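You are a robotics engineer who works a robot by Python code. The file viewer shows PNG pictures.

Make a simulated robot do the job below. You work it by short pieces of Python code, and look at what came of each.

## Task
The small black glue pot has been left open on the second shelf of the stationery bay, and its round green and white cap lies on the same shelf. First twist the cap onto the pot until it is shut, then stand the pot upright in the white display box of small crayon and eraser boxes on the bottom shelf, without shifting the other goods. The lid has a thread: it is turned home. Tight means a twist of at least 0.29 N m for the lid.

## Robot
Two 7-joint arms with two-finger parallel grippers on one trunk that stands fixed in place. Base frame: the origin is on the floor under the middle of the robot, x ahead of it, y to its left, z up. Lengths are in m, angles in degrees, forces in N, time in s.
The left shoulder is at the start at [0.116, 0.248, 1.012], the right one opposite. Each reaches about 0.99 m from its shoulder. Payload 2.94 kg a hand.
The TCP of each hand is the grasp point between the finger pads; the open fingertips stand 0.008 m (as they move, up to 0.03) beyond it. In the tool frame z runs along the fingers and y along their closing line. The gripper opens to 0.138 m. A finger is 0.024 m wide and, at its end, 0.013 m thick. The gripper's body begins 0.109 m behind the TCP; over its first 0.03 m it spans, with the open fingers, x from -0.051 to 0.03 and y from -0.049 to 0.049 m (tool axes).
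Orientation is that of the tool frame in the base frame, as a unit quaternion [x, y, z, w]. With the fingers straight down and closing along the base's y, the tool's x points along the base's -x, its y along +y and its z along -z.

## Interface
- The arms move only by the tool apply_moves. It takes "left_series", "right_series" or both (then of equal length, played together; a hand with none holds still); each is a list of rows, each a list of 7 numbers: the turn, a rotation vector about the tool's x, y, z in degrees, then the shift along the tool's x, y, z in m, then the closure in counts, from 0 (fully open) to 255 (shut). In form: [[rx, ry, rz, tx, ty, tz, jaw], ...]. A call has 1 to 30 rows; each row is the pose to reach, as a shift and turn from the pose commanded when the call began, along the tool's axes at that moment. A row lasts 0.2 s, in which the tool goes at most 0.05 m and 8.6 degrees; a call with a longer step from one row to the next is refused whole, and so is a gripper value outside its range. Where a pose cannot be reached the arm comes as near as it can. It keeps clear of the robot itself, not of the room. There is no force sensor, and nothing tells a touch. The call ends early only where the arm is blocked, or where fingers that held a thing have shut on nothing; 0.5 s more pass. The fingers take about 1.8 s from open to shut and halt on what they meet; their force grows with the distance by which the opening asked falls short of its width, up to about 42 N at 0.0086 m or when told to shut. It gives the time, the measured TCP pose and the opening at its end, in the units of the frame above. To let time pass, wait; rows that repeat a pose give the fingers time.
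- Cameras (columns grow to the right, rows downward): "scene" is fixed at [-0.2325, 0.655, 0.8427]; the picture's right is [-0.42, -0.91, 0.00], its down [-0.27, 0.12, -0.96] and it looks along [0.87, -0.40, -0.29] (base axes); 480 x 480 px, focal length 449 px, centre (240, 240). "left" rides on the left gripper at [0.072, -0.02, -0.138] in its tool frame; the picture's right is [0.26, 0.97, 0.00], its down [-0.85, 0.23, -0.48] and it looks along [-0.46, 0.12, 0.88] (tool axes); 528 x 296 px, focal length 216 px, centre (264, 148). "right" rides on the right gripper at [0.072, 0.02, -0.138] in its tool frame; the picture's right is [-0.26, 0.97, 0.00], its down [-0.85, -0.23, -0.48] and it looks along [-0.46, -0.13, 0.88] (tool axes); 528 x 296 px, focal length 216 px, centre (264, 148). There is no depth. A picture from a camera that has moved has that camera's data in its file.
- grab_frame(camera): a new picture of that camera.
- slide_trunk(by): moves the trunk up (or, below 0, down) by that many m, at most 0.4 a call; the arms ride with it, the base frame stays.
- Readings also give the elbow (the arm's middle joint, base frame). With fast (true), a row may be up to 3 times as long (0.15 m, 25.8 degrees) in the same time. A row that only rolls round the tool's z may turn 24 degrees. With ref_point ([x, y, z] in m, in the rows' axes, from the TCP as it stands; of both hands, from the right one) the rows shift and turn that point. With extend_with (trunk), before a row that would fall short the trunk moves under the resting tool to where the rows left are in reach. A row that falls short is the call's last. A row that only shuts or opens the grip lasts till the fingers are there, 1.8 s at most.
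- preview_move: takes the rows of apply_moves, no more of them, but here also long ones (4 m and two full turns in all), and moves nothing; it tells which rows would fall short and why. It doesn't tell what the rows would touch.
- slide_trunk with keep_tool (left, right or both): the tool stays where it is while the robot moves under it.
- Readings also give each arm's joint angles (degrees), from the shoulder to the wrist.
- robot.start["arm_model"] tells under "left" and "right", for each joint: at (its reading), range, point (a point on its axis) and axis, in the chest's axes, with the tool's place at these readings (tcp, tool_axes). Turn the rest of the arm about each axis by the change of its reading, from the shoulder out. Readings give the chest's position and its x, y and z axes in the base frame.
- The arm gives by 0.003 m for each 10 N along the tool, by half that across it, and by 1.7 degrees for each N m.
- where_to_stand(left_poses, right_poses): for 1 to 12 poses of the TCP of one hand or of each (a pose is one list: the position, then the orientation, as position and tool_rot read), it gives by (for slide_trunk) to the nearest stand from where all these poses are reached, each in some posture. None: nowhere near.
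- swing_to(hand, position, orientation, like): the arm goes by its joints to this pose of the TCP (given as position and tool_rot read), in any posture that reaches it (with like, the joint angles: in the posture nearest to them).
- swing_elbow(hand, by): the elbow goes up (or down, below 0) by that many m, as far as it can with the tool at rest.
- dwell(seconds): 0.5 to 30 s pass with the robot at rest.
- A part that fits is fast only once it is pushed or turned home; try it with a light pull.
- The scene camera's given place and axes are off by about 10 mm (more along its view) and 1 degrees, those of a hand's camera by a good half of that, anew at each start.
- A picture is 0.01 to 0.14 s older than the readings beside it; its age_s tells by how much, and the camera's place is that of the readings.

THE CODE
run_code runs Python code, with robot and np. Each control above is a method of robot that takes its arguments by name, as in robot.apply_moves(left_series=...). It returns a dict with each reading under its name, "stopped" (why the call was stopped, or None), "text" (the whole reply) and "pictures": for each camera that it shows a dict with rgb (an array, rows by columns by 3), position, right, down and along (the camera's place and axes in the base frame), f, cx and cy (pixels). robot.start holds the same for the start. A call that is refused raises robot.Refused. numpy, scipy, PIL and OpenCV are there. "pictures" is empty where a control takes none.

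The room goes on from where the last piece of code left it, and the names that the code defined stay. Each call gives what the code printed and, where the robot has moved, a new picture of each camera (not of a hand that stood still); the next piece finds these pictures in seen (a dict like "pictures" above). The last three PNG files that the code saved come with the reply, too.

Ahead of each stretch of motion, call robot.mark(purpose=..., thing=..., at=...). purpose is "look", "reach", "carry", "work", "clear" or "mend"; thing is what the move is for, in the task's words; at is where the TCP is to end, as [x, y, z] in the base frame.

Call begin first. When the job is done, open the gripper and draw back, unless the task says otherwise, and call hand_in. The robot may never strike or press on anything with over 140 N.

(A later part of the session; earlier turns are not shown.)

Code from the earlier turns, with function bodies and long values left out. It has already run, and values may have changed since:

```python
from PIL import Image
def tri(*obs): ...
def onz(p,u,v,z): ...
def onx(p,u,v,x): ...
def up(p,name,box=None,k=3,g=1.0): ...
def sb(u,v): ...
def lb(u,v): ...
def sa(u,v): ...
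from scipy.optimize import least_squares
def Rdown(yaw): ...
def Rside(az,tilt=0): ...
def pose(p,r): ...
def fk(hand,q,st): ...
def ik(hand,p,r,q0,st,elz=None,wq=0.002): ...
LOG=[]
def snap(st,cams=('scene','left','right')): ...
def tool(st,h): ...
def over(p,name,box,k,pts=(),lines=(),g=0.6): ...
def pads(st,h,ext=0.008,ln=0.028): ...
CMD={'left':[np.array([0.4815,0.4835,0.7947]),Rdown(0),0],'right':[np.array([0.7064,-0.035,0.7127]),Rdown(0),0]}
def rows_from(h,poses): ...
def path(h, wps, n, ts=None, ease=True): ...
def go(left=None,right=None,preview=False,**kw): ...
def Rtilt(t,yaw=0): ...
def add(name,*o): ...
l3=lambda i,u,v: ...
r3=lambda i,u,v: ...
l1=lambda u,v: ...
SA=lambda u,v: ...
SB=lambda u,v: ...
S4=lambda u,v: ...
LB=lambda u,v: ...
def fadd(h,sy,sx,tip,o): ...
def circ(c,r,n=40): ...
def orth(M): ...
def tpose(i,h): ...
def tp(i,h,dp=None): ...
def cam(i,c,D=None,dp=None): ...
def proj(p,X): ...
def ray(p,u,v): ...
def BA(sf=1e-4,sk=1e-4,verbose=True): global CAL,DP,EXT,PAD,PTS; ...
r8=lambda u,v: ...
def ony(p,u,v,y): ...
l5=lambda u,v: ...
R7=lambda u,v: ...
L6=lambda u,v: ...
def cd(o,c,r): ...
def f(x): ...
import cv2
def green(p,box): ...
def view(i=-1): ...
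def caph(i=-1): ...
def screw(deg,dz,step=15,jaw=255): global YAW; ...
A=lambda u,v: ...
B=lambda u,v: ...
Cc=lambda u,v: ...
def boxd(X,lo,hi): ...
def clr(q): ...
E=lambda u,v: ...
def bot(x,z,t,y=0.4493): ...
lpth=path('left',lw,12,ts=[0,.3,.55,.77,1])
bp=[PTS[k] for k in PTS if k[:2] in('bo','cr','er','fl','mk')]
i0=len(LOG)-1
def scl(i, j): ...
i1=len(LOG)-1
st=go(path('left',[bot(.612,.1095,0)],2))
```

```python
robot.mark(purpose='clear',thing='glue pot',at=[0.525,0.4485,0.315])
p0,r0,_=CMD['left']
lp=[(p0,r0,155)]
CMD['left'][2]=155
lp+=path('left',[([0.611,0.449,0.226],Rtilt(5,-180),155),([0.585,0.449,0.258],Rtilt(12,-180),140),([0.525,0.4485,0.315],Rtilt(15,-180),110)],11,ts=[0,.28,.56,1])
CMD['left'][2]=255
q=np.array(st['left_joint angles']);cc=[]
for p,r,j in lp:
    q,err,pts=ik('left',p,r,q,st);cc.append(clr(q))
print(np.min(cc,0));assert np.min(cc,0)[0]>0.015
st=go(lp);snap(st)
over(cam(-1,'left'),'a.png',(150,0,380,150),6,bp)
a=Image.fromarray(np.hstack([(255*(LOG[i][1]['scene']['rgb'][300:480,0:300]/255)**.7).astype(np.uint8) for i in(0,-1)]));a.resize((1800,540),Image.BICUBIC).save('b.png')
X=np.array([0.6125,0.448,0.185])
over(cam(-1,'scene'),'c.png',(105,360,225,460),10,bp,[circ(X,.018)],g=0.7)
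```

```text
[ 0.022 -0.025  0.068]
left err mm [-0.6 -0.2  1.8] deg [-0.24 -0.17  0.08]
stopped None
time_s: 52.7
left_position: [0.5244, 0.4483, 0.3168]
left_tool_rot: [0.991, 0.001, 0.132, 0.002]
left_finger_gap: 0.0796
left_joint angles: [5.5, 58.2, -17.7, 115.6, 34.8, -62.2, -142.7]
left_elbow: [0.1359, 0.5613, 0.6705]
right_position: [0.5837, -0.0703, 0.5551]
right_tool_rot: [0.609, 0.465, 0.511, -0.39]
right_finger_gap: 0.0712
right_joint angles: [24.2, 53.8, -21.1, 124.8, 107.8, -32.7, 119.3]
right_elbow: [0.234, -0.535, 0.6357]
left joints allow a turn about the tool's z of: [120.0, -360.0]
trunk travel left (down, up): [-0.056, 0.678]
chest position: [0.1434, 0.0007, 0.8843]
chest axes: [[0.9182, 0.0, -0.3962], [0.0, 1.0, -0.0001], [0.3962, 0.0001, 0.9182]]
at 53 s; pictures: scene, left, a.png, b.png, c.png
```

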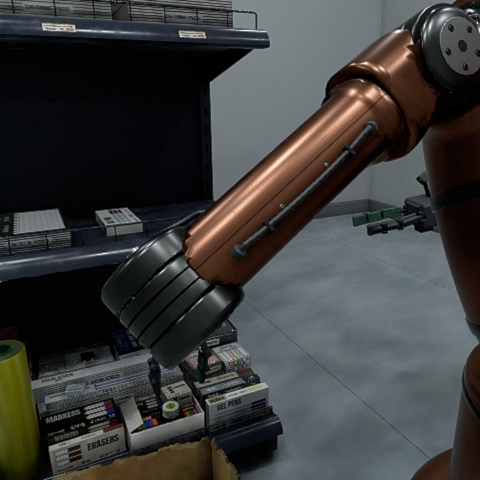

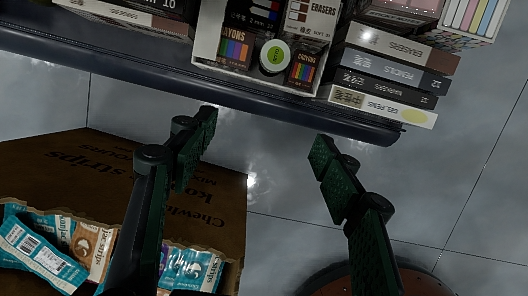

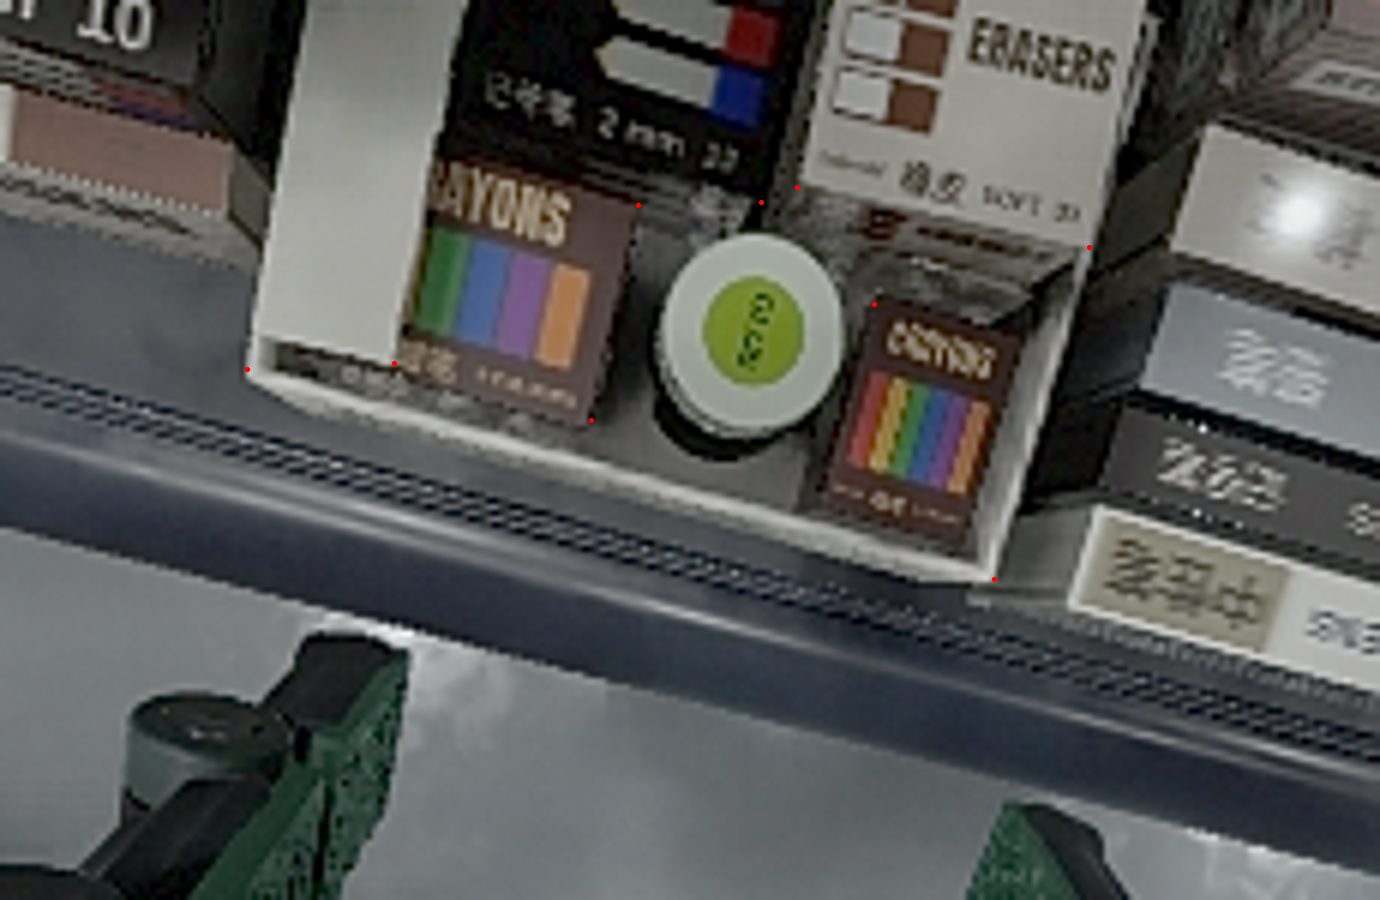

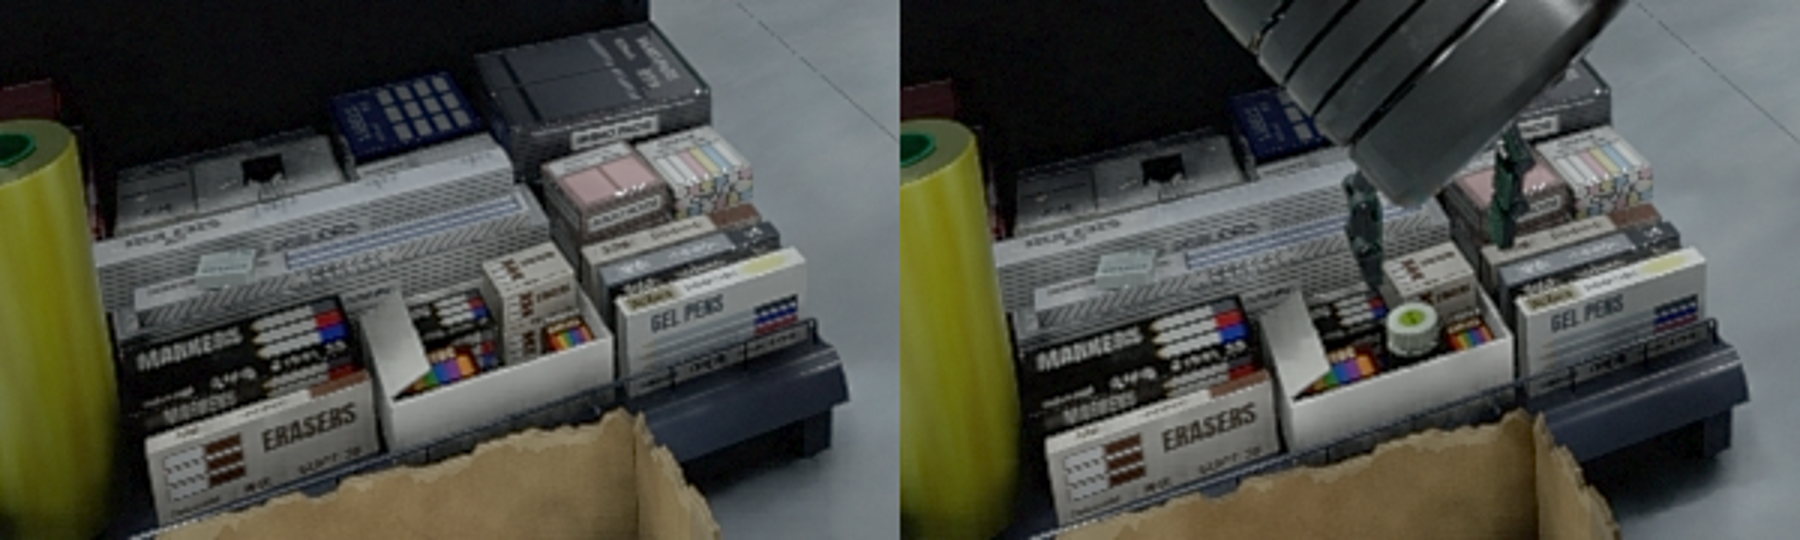

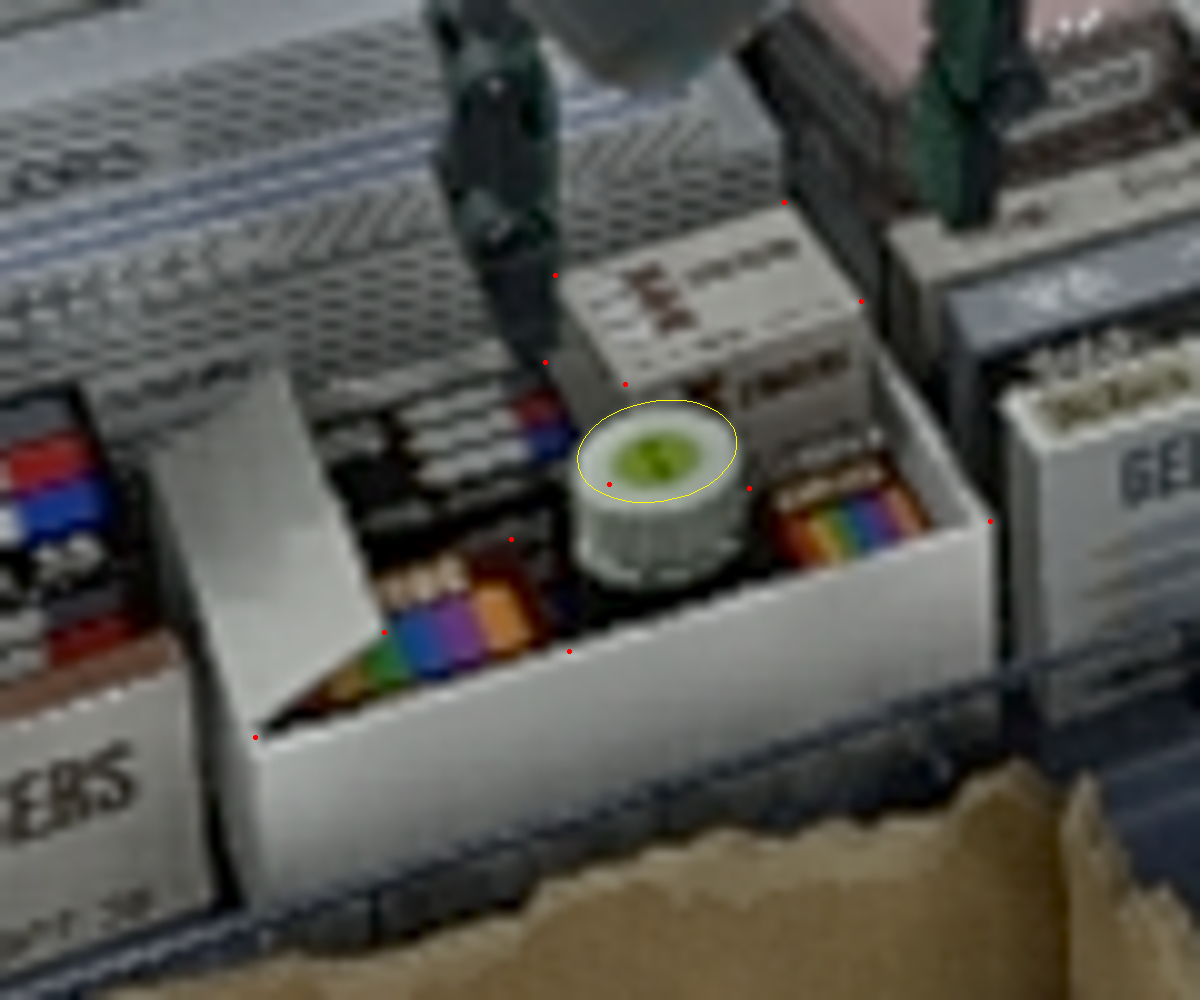

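Request:
hand_in()

```text
Handed in.
```

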